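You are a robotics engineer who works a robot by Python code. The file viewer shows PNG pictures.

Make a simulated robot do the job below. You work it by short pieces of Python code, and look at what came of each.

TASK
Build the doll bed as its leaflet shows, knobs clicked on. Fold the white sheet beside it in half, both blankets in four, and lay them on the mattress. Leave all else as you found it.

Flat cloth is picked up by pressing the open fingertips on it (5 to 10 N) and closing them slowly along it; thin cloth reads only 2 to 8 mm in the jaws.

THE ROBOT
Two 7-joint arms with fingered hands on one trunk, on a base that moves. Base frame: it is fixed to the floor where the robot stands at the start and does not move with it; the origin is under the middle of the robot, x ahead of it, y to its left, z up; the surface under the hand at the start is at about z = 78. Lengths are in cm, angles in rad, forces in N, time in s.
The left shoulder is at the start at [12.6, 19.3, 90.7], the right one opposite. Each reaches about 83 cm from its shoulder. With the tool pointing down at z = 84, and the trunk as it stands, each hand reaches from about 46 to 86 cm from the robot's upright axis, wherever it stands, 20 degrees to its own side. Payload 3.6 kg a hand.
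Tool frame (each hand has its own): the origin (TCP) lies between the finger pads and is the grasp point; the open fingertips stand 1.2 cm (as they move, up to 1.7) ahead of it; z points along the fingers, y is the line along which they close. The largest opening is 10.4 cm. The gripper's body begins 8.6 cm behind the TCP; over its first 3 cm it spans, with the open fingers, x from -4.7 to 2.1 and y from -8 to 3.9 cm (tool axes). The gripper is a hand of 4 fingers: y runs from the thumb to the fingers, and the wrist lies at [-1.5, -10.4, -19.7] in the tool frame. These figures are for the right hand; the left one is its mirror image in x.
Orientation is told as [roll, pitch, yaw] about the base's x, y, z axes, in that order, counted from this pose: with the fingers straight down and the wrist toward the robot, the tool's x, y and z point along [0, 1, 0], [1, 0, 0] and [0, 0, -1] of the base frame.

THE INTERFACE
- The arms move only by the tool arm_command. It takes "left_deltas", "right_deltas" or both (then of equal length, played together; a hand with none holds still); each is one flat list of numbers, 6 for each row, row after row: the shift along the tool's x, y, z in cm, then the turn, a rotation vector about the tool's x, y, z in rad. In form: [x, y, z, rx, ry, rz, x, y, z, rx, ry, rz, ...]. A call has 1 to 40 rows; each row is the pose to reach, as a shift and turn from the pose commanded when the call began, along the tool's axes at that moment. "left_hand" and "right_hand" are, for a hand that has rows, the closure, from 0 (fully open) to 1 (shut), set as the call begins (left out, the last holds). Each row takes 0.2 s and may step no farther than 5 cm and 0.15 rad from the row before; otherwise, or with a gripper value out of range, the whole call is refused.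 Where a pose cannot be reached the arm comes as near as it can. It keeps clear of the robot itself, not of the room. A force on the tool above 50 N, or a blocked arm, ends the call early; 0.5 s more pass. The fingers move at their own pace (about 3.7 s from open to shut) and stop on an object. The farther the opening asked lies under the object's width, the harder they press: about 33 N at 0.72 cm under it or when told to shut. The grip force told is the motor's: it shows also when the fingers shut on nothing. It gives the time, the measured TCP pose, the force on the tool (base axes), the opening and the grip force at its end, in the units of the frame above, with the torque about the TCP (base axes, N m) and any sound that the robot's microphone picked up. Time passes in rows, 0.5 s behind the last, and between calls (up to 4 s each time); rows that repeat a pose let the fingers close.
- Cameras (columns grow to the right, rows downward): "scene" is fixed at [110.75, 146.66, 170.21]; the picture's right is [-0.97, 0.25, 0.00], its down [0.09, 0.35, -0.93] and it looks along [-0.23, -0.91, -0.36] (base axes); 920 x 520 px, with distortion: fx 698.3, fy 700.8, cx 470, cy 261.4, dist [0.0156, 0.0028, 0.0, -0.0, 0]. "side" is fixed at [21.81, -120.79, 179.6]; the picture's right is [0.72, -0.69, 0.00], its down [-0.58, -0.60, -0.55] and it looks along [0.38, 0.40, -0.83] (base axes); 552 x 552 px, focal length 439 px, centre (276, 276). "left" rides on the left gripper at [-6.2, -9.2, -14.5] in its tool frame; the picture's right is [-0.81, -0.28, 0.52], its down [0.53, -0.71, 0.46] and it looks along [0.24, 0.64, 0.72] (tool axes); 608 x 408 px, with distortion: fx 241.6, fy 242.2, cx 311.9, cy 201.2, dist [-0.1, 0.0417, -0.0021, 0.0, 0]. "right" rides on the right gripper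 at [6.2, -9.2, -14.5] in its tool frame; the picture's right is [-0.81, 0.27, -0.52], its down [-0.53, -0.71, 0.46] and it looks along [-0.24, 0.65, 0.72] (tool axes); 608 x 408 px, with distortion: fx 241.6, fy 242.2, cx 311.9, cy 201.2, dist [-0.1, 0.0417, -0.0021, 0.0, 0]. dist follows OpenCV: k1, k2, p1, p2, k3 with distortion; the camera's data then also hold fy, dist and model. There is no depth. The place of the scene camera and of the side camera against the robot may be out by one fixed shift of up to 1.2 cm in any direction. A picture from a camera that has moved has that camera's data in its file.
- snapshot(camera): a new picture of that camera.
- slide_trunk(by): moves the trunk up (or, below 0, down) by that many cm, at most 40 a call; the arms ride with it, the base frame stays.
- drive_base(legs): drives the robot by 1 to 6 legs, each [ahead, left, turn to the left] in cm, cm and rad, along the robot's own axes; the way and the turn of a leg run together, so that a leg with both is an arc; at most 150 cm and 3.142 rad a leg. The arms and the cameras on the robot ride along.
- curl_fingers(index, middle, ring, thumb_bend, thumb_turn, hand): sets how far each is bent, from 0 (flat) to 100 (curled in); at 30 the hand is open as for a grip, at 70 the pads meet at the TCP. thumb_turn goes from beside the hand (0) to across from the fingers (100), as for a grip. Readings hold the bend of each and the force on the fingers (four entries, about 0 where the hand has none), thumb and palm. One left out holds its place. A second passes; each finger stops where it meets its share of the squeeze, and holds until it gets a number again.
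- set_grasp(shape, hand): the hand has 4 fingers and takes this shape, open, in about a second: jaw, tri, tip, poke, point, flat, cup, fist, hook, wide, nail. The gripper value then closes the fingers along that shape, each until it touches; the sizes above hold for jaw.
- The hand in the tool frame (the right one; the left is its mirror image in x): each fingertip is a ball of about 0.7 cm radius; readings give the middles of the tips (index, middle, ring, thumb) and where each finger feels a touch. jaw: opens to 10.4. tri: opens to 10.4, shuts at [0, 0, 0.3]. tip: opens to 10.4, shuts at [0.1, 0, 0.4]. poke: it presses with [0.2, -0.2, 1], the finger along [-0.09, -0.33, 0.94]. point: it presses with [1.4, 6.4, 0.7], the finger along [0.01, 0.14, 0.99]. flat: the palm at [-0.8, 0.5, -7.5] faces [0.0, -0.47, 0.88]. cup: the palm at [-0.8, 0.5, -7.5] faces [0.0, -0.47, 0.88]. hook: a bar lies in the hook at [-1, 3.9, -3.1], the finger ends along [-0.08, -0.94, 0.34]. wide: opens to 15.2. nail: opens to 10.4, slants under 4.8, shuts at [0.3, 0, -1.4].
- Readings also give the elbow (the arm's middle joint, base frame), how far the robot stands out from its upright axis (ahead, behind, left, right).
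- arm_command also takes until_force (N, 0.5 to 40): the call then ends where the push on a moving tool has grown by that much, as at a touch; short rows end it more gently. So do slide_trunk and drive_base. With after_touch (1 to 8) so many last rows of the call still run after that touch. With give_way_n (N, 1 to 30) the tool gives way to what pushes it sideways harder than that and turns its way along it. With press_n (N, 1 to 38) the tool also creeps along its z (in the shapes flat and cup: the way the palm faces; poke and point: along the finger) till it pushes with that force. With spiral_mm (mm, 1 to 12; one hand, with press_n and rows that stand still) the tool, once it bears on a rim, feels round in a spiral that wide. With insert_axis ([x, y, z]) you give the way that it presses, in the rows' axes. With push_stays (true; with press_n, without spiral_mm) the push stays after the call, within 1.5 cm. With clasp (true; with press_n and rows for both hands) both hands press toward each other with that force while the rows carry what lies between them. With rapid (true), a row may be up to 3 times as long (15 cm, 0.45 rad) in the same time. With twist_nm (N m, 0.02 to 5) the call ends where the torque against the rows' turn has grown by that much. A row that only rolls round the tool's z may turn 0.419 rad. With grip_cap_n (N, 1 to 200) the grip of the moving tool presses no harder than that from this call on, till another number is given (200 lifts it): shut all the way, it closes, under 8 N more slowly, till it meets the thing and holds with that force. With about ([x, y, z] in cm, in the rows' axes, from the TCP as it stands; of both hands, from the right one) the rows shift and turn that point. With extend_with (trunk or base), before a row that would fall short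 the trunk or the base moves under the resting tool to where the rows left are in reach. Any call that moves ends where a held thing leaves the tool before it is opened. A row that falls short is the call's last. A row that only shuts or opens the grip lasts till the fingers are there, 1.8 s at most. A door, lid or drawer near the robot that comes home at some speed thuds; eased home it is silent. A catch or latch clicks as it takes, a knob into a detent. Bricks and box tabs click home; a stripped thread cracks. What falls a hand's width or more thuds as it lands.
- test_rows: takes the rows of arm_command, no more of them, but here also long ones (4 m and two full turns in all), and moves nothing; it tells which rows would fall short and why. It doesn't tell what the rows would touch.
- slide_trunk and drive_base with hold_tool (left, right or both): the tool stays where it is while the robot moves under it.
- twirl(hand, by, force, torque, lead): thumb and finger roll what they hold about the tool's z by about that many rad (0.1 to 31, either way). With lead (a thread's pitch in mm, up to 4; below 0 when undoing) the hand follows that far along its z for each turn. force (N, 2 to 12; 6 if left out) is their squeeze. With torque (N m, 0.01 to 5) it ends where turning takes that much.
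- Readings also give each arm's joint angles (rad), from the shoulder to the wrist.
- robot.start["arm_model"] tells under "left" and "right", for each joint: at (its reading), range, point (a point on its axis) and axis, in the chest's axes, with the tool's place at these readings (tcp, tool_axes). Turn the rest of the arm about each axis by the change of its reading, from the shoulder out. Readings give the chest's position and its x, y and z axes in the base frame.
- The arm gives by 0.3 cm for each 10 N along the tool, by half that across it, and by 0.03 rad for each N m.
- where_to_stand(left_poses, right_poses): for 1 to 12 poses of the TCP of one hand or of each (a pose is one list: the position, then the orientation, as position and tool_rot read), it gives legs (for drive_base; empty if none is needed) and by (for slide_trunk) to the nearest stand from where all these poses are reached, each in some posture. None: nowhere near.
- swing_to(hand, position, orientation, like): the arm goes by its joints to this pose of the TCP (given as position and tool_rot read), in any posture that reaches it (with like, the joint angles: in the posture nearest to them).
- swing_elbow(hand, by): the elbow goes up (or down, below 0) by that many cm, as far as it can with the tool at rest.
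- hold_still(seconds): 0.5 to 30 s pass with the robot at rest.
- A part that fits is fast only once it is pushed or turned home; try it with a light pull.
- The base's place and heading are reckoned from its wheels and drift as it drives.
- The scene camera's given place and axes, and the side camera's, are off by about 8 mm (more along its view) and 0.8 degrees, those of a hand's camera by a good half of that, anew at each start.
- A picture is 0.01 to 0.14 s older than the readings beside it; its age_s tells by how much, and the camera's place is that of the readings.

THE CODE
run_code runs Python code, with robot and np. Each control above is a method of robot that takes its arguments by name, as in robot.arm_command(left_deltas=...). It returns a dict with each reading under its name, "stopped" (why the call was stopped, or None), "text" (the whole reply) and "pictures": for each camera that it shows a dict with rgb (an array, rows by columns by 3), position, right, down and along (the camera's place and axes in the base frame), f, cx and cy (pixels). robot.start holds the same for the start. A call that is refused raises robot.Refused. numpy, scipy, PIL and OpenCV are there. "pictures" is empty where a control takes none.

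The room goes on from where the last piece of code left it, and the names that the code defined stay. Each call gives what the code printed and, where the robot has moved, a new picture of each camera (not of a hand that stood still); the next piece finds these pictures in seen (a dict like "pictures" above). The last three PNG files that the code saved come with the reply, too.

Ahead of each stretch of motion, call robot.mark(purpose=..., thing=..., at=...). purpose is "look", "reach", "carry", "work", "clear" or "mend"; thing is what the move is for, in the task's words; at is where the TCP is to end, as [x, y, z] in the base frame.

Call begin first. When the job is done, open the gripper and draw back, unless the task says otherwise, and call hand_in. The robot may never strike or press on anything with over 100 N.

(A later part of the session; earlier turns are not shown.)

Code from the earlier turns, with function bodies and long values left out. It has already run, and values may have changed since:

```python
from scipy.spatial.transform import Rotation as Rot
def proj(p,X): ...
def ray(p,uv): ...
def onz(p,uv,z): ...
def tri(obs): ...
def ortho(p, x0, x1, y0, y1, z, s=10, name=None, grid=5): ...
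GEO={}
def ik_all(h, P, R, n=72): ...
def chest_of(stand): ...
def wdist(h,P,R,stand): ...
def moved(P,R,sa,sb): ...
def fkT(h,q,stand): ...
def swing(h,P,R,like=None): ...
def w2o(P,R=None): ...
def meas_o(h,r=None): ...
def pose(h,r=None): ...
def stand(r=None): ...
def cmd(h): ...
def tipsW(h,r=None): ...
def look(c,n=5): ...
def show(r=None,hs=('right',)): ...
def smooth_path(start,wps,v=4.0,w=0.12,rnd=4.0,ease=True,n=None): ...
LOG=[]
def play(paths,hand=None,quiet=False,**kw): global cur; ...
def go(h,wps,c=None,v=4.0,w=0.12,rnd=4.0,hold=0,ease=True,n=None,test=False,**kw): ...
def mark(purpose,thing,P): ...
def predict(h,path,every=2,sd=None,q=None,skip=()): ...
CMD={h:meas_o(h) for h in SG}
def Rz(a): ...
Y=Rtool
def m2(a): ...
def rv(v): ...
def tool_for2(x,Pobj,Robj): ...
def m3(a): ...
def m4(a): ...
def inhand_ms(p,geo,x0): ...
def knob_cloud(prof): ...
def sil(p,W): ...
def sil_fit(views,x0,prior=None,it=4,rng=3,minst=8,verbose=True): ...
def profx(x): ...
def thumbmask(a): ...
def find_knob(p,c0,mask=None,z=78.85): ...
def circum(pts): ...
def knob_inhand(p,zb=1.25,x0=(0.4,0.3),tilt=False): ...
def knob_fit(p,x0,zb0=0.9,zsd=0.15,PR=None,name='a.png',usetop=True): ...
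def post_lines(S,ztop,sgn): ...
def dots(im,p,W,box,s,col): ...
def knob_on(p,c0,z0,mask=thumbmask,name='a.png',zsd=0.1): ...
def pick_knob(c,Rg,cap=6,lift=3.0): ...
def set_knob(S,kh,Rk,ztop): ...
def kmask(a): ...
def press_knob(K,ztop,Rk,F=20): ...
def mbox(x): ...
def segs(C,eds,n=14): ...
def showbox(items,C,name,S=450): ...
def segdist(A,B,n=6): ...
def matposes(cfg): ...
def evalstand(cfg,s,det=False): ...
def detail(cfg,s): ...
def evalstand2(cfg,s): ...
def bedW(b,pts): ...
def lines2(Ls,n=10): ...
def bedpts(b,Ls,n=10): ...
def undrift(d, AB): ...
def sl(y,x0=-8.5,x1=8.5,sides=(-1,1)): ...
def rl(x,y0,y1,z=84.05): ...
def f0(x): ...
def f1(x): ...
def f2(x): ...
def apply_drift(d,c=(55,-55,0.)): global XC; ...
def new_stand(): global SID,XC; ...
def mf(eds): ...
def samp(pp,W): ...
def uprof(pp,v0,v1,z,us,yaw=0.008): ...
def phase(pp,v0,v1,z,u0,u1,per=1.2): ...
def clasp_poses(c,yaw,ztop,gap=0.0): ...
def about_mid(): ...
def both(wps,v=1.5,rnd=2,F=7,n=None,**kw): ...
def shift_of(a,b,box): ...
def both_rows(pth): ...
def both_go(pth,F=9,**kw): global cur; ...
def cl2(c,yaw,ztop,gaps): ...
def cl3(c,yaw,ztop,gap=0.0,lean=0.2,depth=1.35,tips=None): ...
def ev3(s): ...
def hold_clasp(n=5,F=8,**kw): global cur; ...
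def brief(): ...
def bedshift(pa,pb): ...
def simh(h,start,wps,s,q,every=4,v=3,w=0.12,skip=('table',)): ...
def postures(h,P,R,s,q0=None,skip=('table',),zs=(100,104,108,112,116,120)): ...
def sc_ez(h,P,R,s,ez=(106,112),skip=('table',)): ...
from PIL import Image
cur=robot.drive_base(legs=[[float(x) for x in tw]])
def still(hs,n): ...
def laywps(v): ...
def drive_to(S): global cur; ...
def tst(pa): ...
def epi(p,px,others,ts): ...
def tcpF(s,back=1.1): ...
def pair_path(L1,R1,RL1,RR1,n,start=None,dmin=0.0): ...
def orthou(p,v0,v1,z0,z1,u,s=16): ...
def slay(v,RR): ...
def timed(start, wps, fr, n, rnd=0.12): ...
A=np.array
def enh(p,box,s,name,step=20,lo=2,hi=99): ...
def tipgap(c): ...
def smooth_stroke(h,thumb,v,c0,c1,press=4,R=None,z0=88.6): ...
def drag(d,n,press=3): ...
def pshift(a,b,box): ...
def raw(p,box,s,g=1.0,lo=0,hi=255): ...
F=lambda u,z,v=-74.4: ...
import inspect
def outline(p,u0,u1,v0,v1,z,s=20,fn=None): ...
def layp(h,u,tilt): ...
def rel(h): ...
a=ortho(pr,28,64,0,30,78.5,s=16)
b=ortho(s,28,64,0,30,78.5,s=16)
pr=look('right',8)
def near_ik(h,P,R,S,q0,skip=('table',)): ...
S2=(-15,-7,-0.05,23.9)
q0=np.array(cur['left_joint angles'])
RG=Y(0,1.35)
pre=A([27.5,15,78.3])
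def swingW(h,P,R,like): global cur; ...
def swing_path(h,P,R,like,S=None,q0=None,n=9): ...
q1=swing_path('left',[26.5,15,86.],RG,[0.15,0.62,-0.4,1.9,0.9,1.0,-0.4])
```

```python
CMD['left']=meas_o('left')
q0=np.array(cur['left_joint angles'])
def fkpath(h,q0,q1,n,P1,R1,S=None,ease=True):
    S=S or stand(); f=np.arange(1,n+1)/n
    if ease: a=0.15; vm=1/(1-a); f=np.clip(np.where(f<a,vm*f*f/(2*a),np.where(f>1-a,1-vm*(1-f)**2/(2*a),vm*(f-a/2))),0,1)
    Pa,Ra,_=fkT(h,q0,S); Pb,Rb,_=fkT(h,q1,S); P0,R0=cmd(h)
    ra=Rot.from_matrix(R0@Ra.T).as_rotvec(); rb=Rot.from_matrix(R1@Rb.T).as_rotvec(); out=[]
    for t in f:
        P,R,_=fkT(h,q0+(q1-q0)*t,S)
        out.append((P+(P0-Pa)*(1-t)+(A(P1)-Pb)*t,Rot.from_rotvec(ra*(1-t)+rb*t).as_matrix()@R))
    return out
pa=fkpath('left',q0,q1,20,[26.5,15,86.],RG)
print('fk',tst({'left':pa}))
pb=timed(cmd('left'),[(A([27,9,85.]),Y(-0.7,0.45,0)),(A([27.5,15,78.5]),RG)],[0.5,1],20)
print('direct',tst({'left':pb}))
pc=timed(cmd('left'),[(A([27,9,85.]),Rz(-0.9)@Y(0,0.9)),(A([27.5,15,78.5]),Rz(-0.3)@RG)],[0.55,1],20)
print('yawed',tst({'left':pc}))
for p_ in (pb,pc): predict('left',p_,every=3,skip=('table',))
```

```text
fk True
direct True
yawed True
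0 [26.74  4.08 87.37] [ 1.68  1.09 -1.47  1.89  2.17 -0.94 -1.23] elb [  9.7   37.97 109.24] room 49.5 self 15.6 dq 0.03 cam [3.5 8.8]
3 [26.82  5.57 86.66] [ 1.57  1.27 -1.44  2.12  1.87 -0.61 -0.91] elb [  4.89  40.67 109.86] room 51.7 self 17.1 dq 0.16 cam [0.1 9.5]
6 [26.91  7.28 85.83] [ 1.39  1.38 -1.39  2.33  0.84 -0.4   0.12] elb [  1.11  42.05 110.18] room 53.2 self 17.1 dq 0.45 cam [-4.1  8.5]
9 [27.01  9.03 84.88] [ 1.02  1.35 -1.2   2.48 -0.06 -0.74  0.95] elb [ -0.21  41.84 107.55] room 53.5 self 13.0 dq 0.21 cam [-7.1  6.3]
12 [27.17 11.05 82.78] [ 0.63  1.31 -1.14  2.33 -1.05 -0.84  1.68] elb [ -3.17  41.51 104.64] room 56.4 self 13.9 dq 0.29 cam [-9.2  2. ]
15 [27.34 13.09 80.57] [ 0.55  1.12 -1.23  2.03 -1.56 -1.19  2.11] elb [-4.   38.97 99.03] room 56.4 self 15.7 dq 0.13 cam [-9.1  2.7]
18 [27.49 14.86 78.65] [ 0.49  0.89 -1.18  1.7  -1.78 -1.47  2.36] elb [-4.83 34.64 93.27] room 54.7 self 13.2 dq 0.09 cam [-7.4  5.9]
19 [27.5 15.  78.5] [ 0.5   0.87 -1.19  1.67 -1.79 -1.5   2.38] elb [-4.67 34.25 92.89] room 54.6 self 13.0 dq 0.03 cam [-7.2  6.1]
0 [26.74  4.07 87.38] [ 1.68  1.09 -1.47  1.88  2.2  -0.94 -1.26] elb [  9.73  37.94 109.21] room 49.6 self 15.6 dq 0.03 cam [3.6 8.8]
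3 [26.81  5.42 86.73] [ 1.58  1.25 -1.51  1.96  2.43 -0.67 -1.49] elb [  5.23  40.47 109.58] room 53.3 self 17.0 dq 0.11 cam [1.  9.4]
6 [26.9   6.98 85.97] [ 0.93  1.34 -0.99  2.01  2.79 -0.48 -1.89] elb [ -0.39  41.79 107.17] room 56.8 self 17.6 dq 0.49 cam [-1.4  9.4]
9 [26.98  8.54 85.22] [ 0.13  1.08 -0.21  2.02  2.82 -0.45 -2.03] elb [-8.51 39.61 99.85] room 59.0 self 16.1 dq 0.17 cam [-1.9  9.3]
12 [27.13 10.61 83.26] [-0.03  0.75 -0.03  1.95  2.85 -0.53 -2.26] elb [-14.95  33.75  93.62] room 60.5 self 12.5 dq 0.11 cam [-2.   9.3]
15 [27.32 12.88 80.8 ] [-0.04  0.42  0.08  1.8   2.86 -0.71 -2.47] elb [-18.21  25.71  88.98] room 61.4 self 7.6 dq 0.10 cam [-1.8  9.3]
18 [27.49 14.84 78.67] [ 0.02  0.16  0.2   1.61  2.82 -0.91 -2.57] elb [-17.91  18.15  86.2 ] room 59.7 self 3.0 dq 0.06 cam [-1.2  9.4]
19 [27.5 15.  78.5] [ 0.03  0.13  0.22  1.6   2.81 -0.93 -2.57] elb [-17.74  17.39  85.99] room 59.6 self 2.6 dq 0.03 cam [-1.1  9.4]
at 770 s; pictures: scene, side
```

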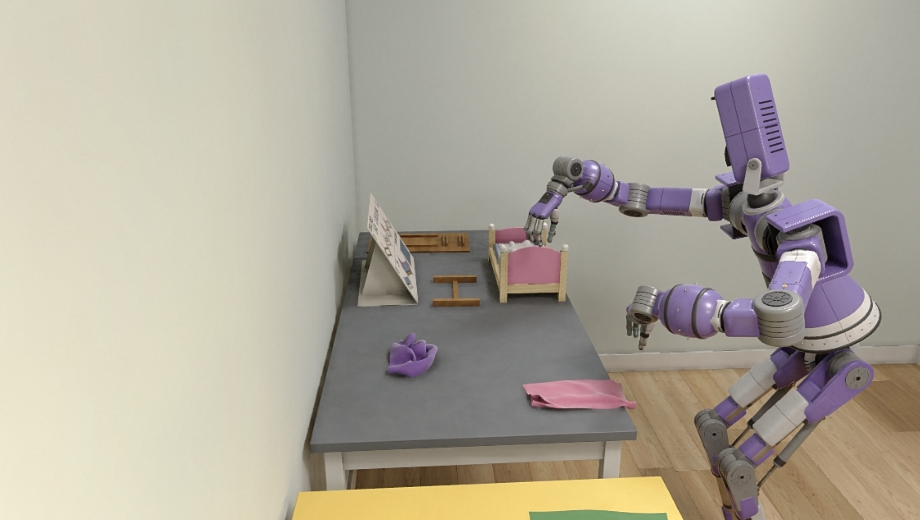

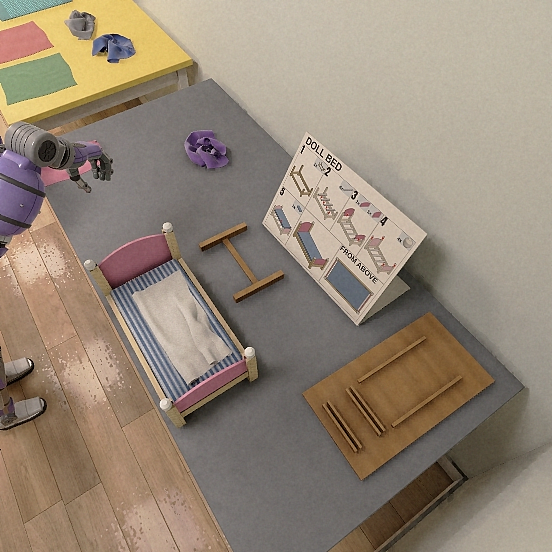

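```python
pb=timed(cmd('left'),[(A([27,9,85.]),Y(-0.7,0.45,0)),(A([27.8,15,78.3]),RG)],[0.5,1],24)
if tst({'left':pb}):
    play({'left':pb},{'left':0.66})
print(tipsW('left'))
pl=look('left',4); pr=look('right',4); s=look('side',4); c=look('scene',4)
a=ortho(pr,28,64,0,32,78.0,s=16); b=ortho(s,28,64,0,32,78.0,s=16)
Image.fromarray(np.hstack([a,b])).save('a.png')
enh(pl,(230,120,470,330),4,'b.png',20)
```

```text
t 775.2 stopped: None | trunk 23.9
 left P [27.78 15.04 78.34] rpy [ 0.009 -1.347 -0.008] F [-0.16 -0.23 -0.3 ] Tq [-0.02 -0.01  0.03] w 3.36 g 0.1 ff [0.1, 0.0, 0.0, 0.1, 0.0, 0.0]
   q [ 0.68  0.9  -1.38  1.67 -1.71 -1.6   2.37] elb [-2.01 34.59 93.6 ] camfore [-6.8  6.6]
  > left joints allow a turn about the tool's z of: [1.92, -2.793]
  > stops so far: 1
[[28.73 14.42 80.63]
 [28.63 16.15 80.69]
 [28.36 17.83 80.77]
 [27.46 15.03 75.74]]
at 775 s; pictures: scene, left, side, a.png, b.png
```

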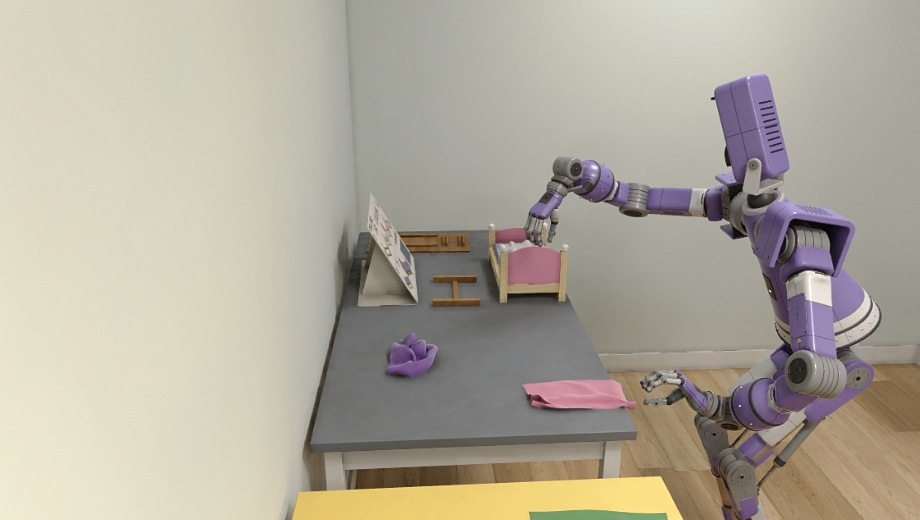

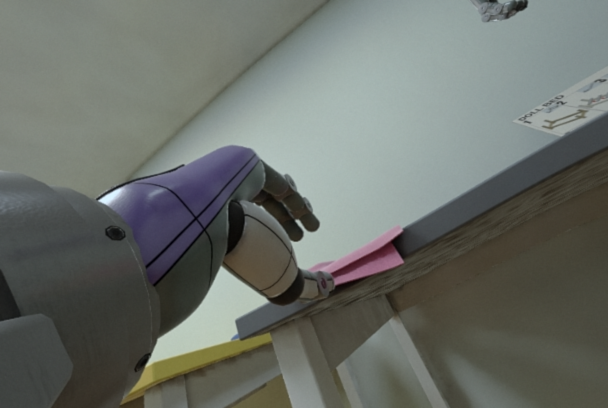

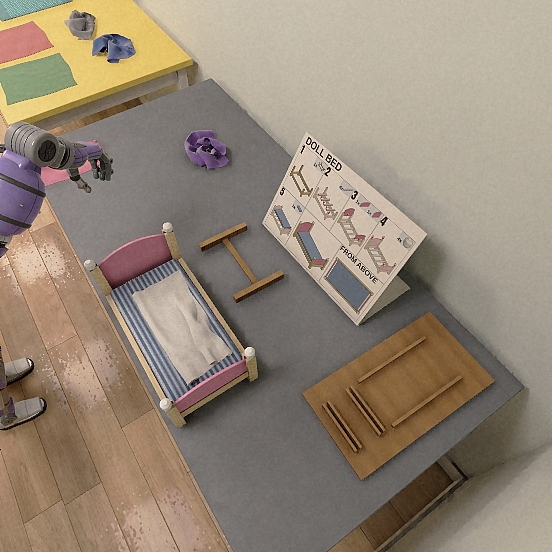

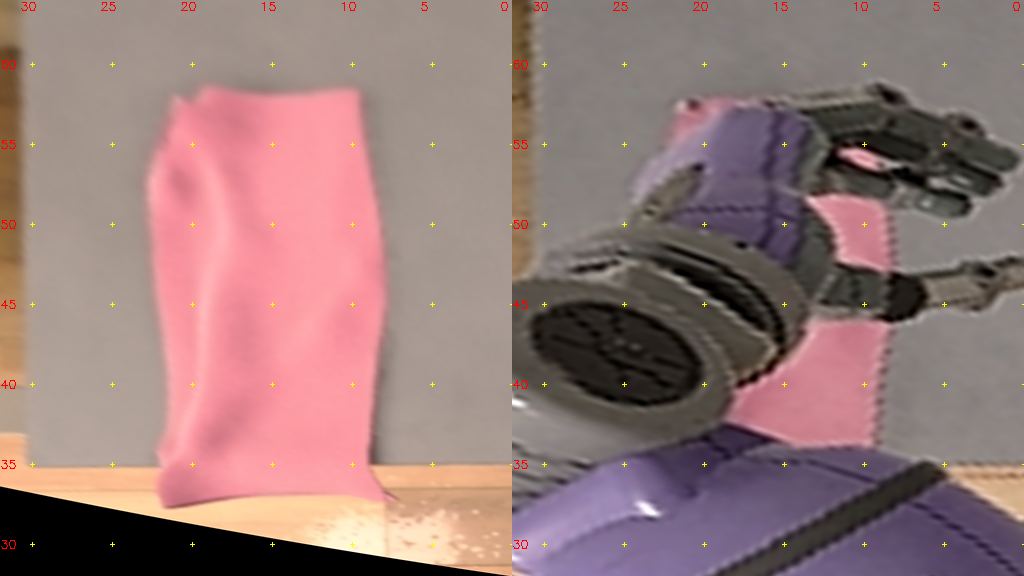

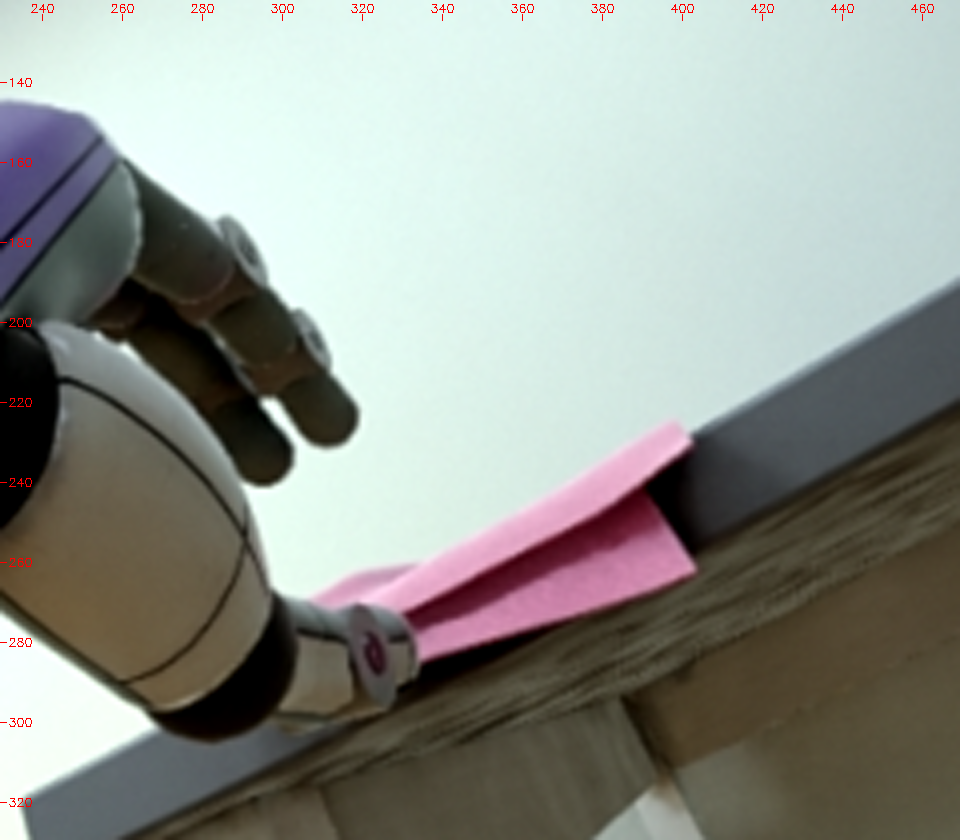

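```python
def onu(p,px,u):
    d=ray(p,px); o=np.array(p['position']); return o+d*((u-o[0])/d[:,0])[:,None]
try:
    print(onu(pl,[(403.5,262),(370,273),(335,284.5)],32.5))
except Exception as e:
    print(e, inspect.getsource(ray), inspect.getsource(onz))
print('top',onu(pl,[(402.5,229.5),(388,242),(360,258),(331,273)],33.0))
print('edge top',onz(pl,[(420,217.5),(465,191.5),(240,315)],77.95))
print('edge bottom',onu(pl,[(420,248),(465,222.5)],34.9))
pr=look('right',6)
print('tc',tri([(pl,(402.5,229.5)),(pr,(44.5,124))]))
print(proj(pr,[[32.67,8.75,77.3],[32.5,10,75]]))
enh(pr,(0,35,100,135),8,'a.png',10)
```

```text
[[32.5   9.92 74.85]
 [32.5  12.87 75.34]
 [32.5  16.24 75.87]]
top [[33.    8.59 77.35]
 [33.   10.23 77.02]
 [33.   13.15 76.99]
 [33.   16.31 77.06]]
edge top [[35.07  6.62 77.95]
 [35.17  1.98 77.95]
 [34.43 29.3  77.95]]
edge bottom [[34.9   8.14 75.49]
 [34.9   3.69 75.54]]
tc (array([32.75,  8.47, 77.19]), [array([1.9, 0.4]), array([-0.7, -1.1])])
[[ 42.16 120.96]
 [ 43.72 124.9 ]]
at 775 s; pictures: a.png
```

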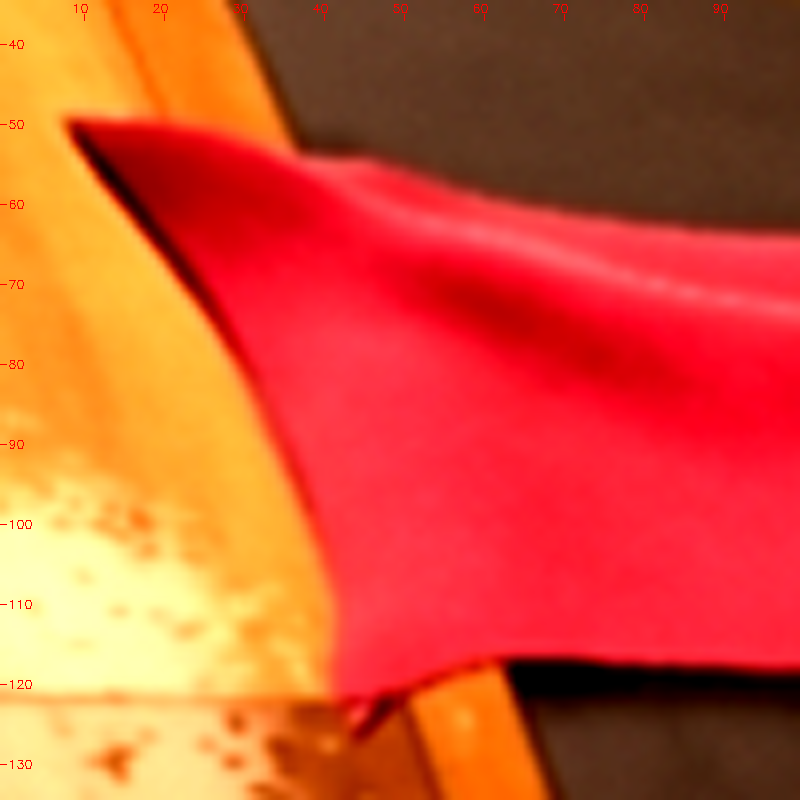

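```python
CMD['left']=meas_o('left')
off=A([0.45,0,3.0])
th=[(28.3,75.0),(29.8,74.5),(31.3,74.25),(32.5,74.2),(33.3,74.4),(33.7,75.2),(33.8,76.3),(33.85,77.4),(33.9,78.4),(34.2,79.1),(34.7,79.35),(35.1,79.4),(35.25,79.4)]
pa=[(A([u_,15.0,z_])+off,RG) for u_,z_ in th]
if tst({'left':pa}):
    play({'left':pa},{'left':0.58},until_force=4)
print(tipsW('left'))
pl=look('left',4); pr=look('right',4); c=look('scene',4)
enh(pl,(230,150,470,360),4,'a.png',20)
enh(pr,(0,25,140,135),6,'b.png',10)
Image.fromarray(raw(c,(560,350,700,430),6)).save('c.png')
```

```text
t 780.3 stopped: stopped in row 11 (left hand): the force on the tool changed by as much as was asked; the commanded pose now lies on the row's line, as far along as the tool got | trunk 23.9
 left P [34.36 14.98 81.83] rpy [-0.009 -1.353  0.007] F [-0.28 -0.15 -0.4 ] Tq [-0.03 -0.02  0.02] w 4.35 g 0.1 ff [0.0, 0.1, 0.0, 0.1, 0.0, 0.0]
   q [ 0.78  0.91 -1.29  1.7  -1.62 -1.44  2.35] elb [ 0.39 34.79 94.5 ] camfore [-7.6  5.6]
  > left joints allow a turn about the tool's z of: [1.745, -3.84]
  > stops so far: 1
  > stopped in row 11 (left hand): the force on the tool changed by as much as was asked; the commanded pose now lies on the row's line, as far along as the tool got
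[[35.35 14.41 84.59]
 [35.35 16.03 84.61]
 [35.17 17.83 84.72]
 [34.01 14.98 78.97]]
at 781 s; pictures: scene, left, side, a.png, b.png, c.png
```

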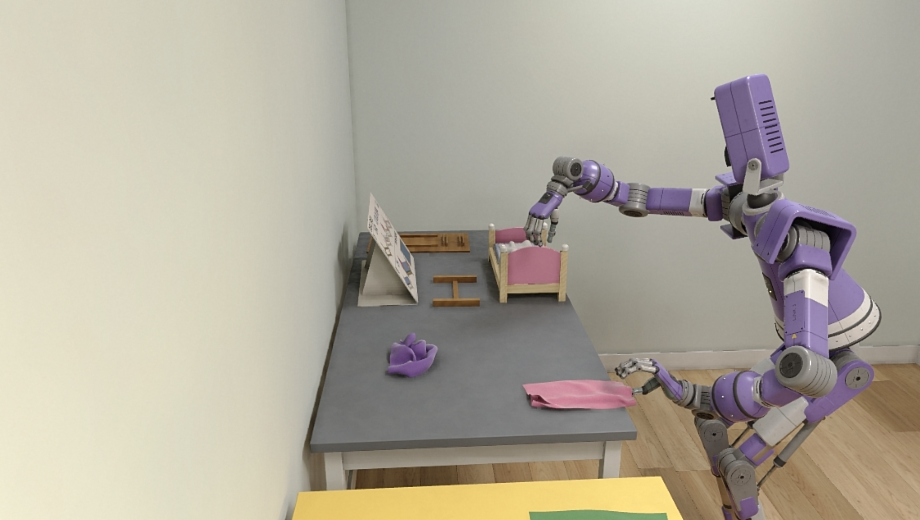

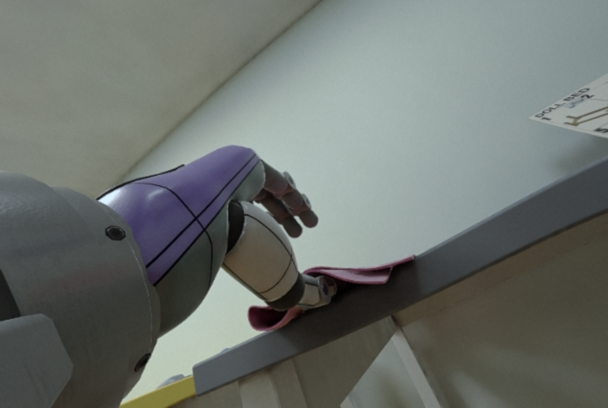

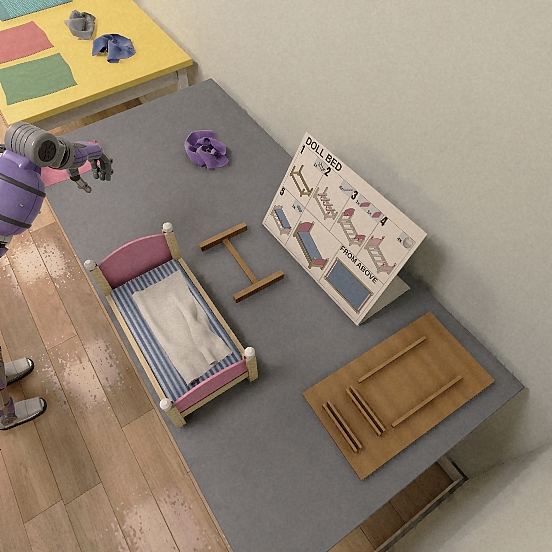

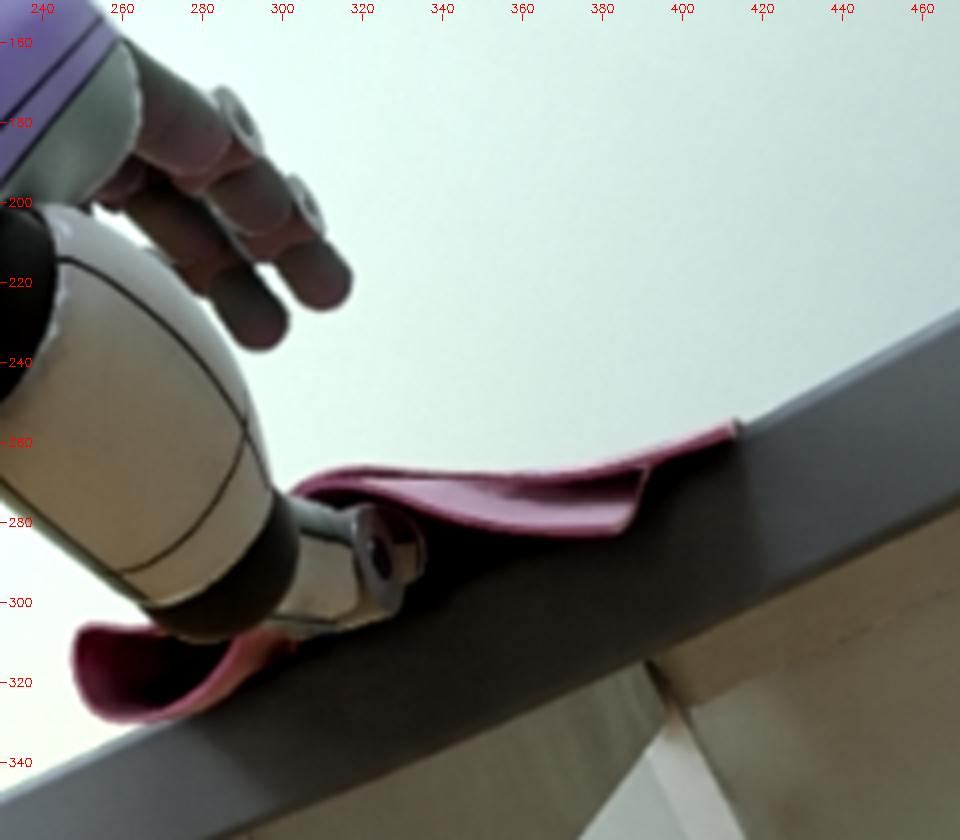

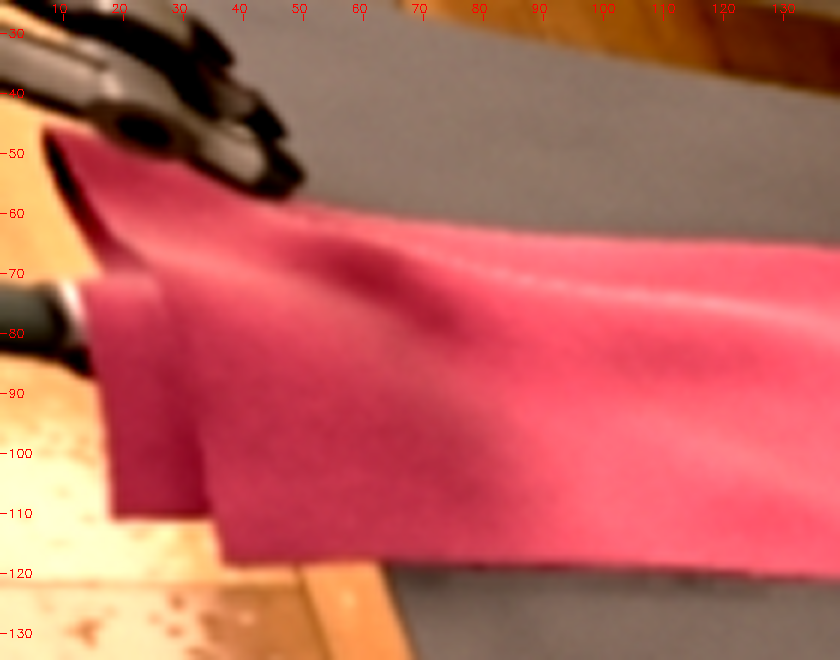

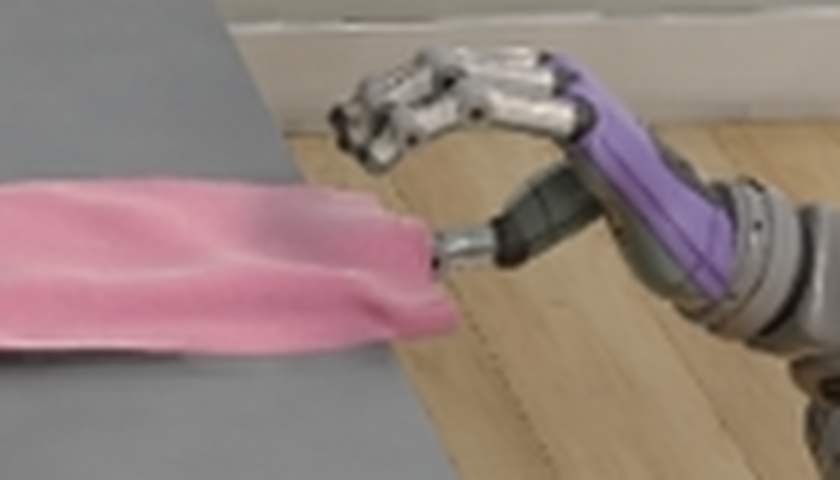

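```python
CMD['left']=meas_o('left')
tc=[(34.5,82.3),(34.9,82.6),(35.25,82.55),(35.4,82.35),(35.35,82.1),(35.3,81.9),(35.2,81.7),(35.15,81.5),(35.1,81.4),(35.1,81.4),(35.1,81.4)]
pa=[(A([u_,15.0,z_]),RG) for u_,z_ in tc]
play({'left':pa},{'left':1.0},grip_cap_n=10)
print(tipsW('left'))
pl=look('left',4); pr=look('right',4); c=look('scene',4)
enh(pl,(230,150,470,360),4,'a.png',20)
enh(pr,(0,25,140,135),6,'b.png',10)
Image.fromarray(raw(c,(560,350,700,430),6)).save('c.png')
```

```text
t 783.3 stopped: None | trunk 23.9
 left P [35.08 15.03 81.54] rpy [-0.012 -1.353  0.009] F [-0.34 -0.36 -0.1 ] Tq [-0.02  0.02  0.07] w 0.00 g 10.4 ff [0.1, 0.1, 0.0, 0.1, 0.0, 0.0]
   q [ 0.79  0.89 -1.28  1.67 -1.62 -1.42  2.37] elb [ 0.64 34.53 94.3 ] camfore [-7.6  5.6]
  > left_mean force: [-0.3, -0.37, -0.08]
  > right_mean force: [0.14, -0.16, 0.69]
  > left joints allow a turn about the tool's z of: [1.745, -3.84]
  > stops so far: 1
[[35.54 14.28 81.69]
 [35.62 16.18 81.51]
 [35.09 17.84 81.55]
 [35.16 14.96 80.2 ]]
at 783 s; pictures: scene, left, side, a.png, b.png, c.png
```

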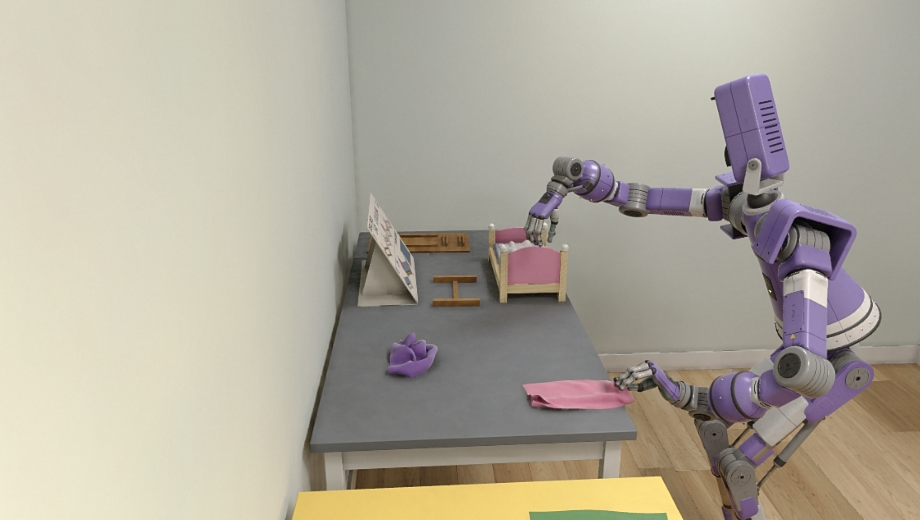

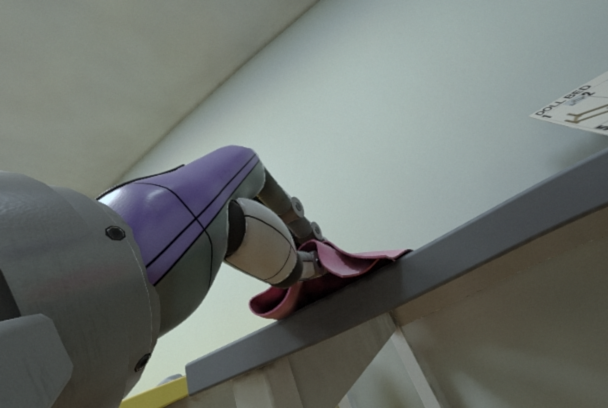

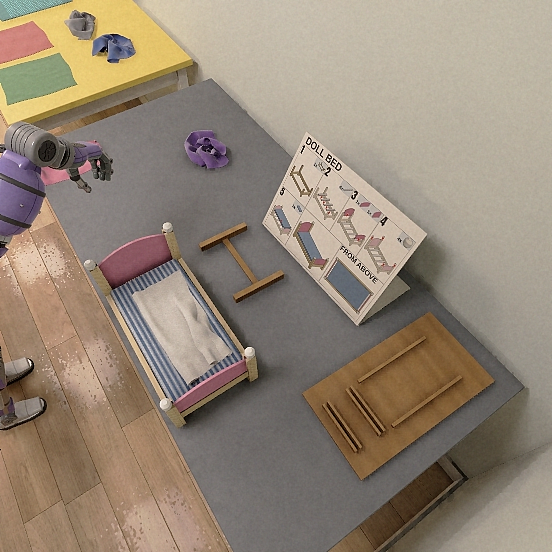

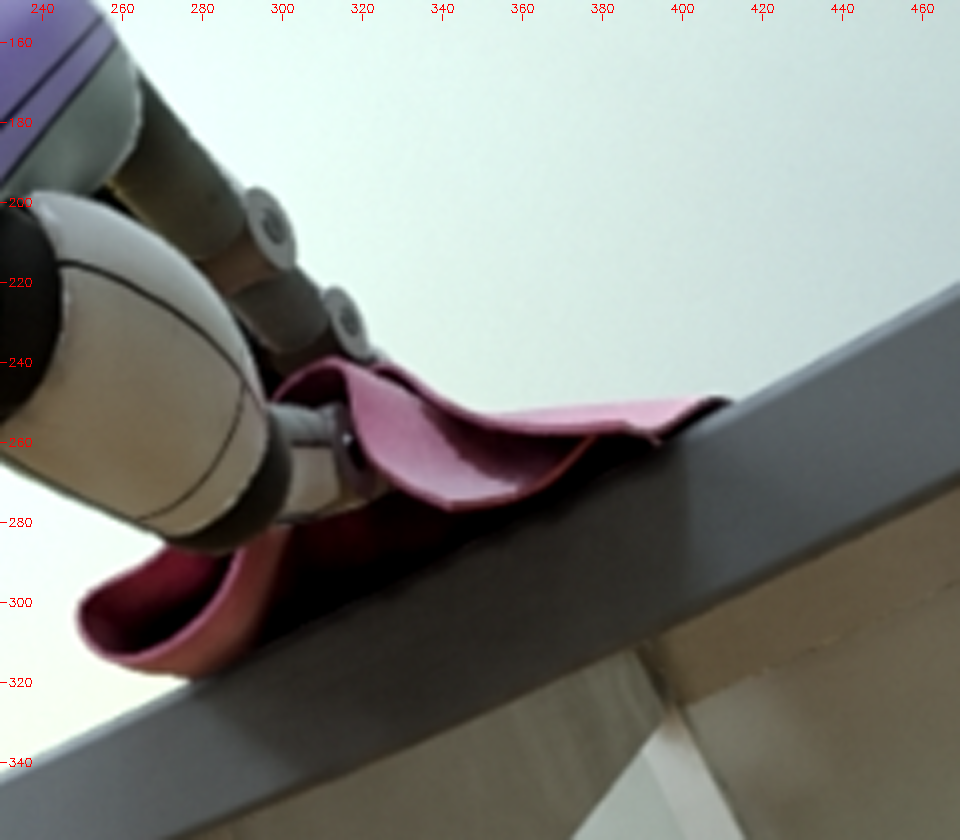

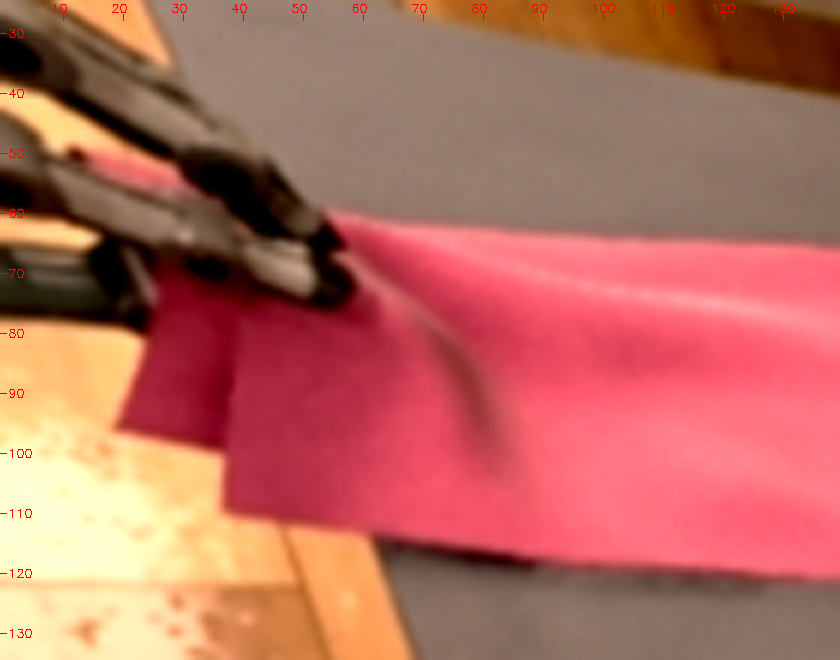

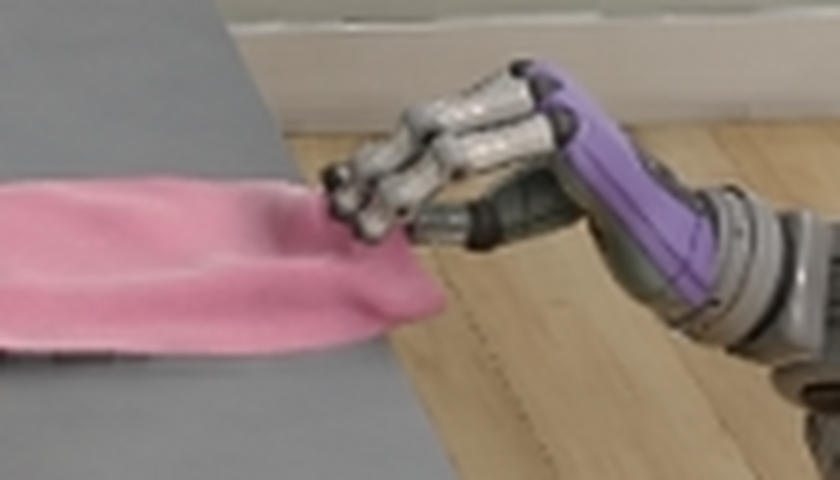

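```python
CMD['left']=meas_o('left')
S=stand(); cp,cR=chest_of(S); print('shoulder',cp+cR@GEO['left']['S'])
wps=[(A([25.5,15,86.5]),Y(0,1.2)),(A([29,15,90.]),Y(0,0.9)),(A([35,15,89.5]),Y(0,0.5)),(A([41,15,85.]),Y(0,0.0)),(A([43.5,15,81.5]),Y(0,-0.3))]
for P,R in wps: print(P,round(wdist('left',P,R,S),1),[round(wdist('left',P,R,(S[0]+du,S[1]+dv,S[2]+dh,S[3]+dz)),1) for du,dv,dh,dz in ((-8,0,0,0),(0,-12,0,0),(-6,-8,0,0),(0,0,0,8),(0,0,0,14))])
q=simh('left',cmd('left'),wps,S,np.array(cur['left_joint angles']),every=2)
print(tst({'left':smooth_path(cmd('left'),wps,v=3,w=0.1,rnd=2)}))
```

```text
shoulder [ -7.2   12.23 115.02]
[25.5 15.  86.5] 33.1 [np.float64(36.5), np.float64(36.6), np.float64(37.3), np.float64(41.7), np.float64(48.2)]
[29. 15. 90.] 25.7 [np.float64(30.9), np.float64(30.1), np.float64(31.6), np.float64(34.0), np.float64(40.3)]
[35.  15.  89.5] 27.4 [np.float64(34.5), np.float64(31.6), np.float64(34.7), np.float64(34.1), np.float64(39.6)]
[41. 15. 85.] 39.4 [np.float64(47.1), np.float64(42.4), np.float64(46.6), np.float64(44.5), np.float64(49.1)]
[43.5 15.  81.5] 48.2 [np.float64(56.0), np.float64(50.7), np.float64(55.2), np.float64(53.1), np.float64(57.4)]
0 [32.56 15.02 82.85] [ 0.74  0.97 -1.33  1.81 -1.58 -1.45  2.29] elb [-0.35 36.13 95.95] room 52.4 self 14.3 dq 0.14 cam [-7.8  5.4]
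2 [27.51 15.01 85.46] [ 0.69  1.11 -1.39  2.08 -1.54 -1.5   2.16] elb [-2.14 38.74 99.1 ] room 54.7 self 14.4 dq 0.13 cam [-8.   5.1]
4 [27.09 15.   88.09] [ 0.76  1.24 -1.42  2.32 -1.32 -1.43  2.03] elb [ -2.08  40.68 102.92] room 55.1 self 11.4 dq 0.18 cam [-8.5  4.1]
6 [29.96 15.   89.92] [ 0.87  1.33 -1.28  2.47 -0.86 -1.26  1.86] elb [ -1.34  41.66 105.97] room 54.0 self 11.5 dq 0.24 cam [-9.2  2.3]
8 [33.37 15.   89.64] [ 1.01  1.31 -1.13  2.45 -0.33 -1.14  1.62] elb [  0.41  41.42 106.52] room 52.3 self 13.7 dq 0.27 cam [-9.2  2.2]
10 [36.42 15.   88.44] [ 1.18  1.23 -1.09  2.31  0.15 -1.11  1.36] elb [  3.35  40.37 106.11] room 50.7 self 16.9 dq 0.22 cam [-8.6  3.9]
12 [39.15 15.   86.39] [ 1.32  1.11 -1.08  2.1   0.52 -1.15  1.11] elb [  6.93  38.42 105.21] room 49.6 self 15.8 dq 0.17 cam [-7.5  5.8]
14 [41.61 15.   84.15] [ 1.42  0.96 -1.08  1.82  0.79 -1.23  0.88] elb [ 10.83  35.52 104.32] room 48.9 self 14.4 dq 0.14 cam [-6.   7.3]
16 [43.5 15.  81.5] [ 1.49  0.78 -1.08  1.48  0.97 -1.33  0.66] elb [ 14.64  31.54 103.53] room 48.8 self 12.7 dq 0.18 cam [-4.2  8.5]
True
at 783 s; pictures: scene, side
```

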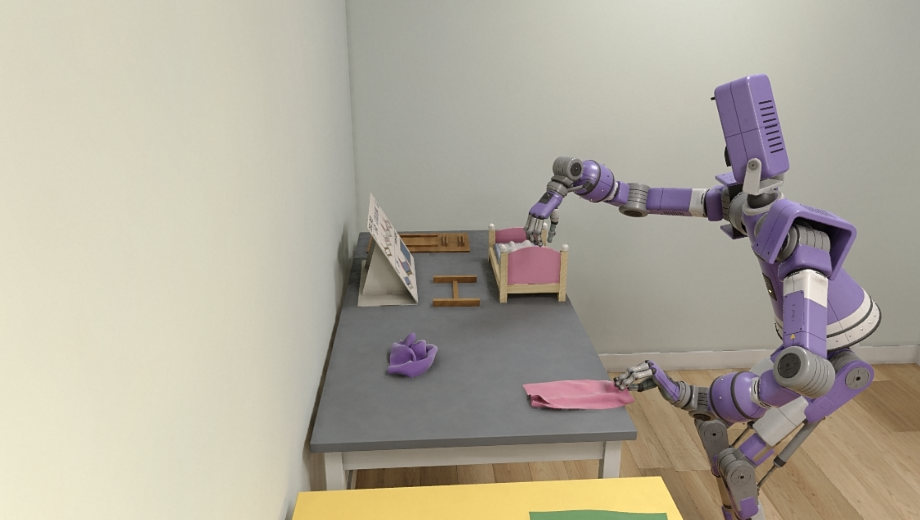

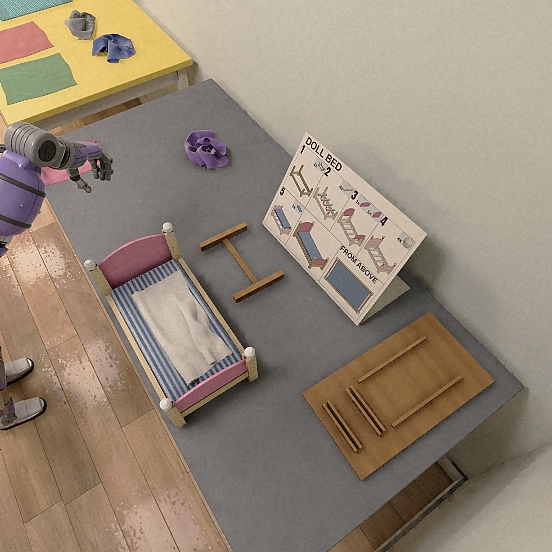

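```python
mark('work','pink blanket',[26,15,86])
pa=timed(cmd('left'),[(A([30.5,15,83.6]),Y(0,1.3)),(A([25.8,15,86.0]),Y(0,1.2))],[0.5,1],10)
play({'left':pa})
look('scene',1)
pl=look('left',4); pr=look('right',4); c=look('scene',4)
a=ortho(pr,28,64,0,32,78.2,s=16); b=ortho(c,28,64,0,32,78.2,s=16)
Image.fromarray(np.hstack([a,b])).save('a.png')
enh(pl,(200,170,470,400),3.5 if 0 else 3,'b.png',20)
Image.fromarray(raw(c,(540,340,700,430),6)).save('c.png')
```

```text
t 785.9 stopped: None | trunk 23.9
 left P [25.78 14.97 85.95] rpy [-0.002 -1.196  0.004] F [-0.05 -0.31 -0.1 ] Tq [-0.02  0.02  0.04] w 0.00 g 10.7 ff [0.0, 0.1, 0.0, 0.0, 0.0, 0.0]
   q [ 0.6   1.14 -1.3   2.16 -1.55 -1.48  2.12] elb [-3.71 39.27 99.6 ] camfore [-8.2  4.8]
  > left joints allow a turn about the tool's z of: [1.745, -2.269]
  > stops so far: 1
at 786 s; pictures: scene, left, side, a.png, b.png, c.png
```

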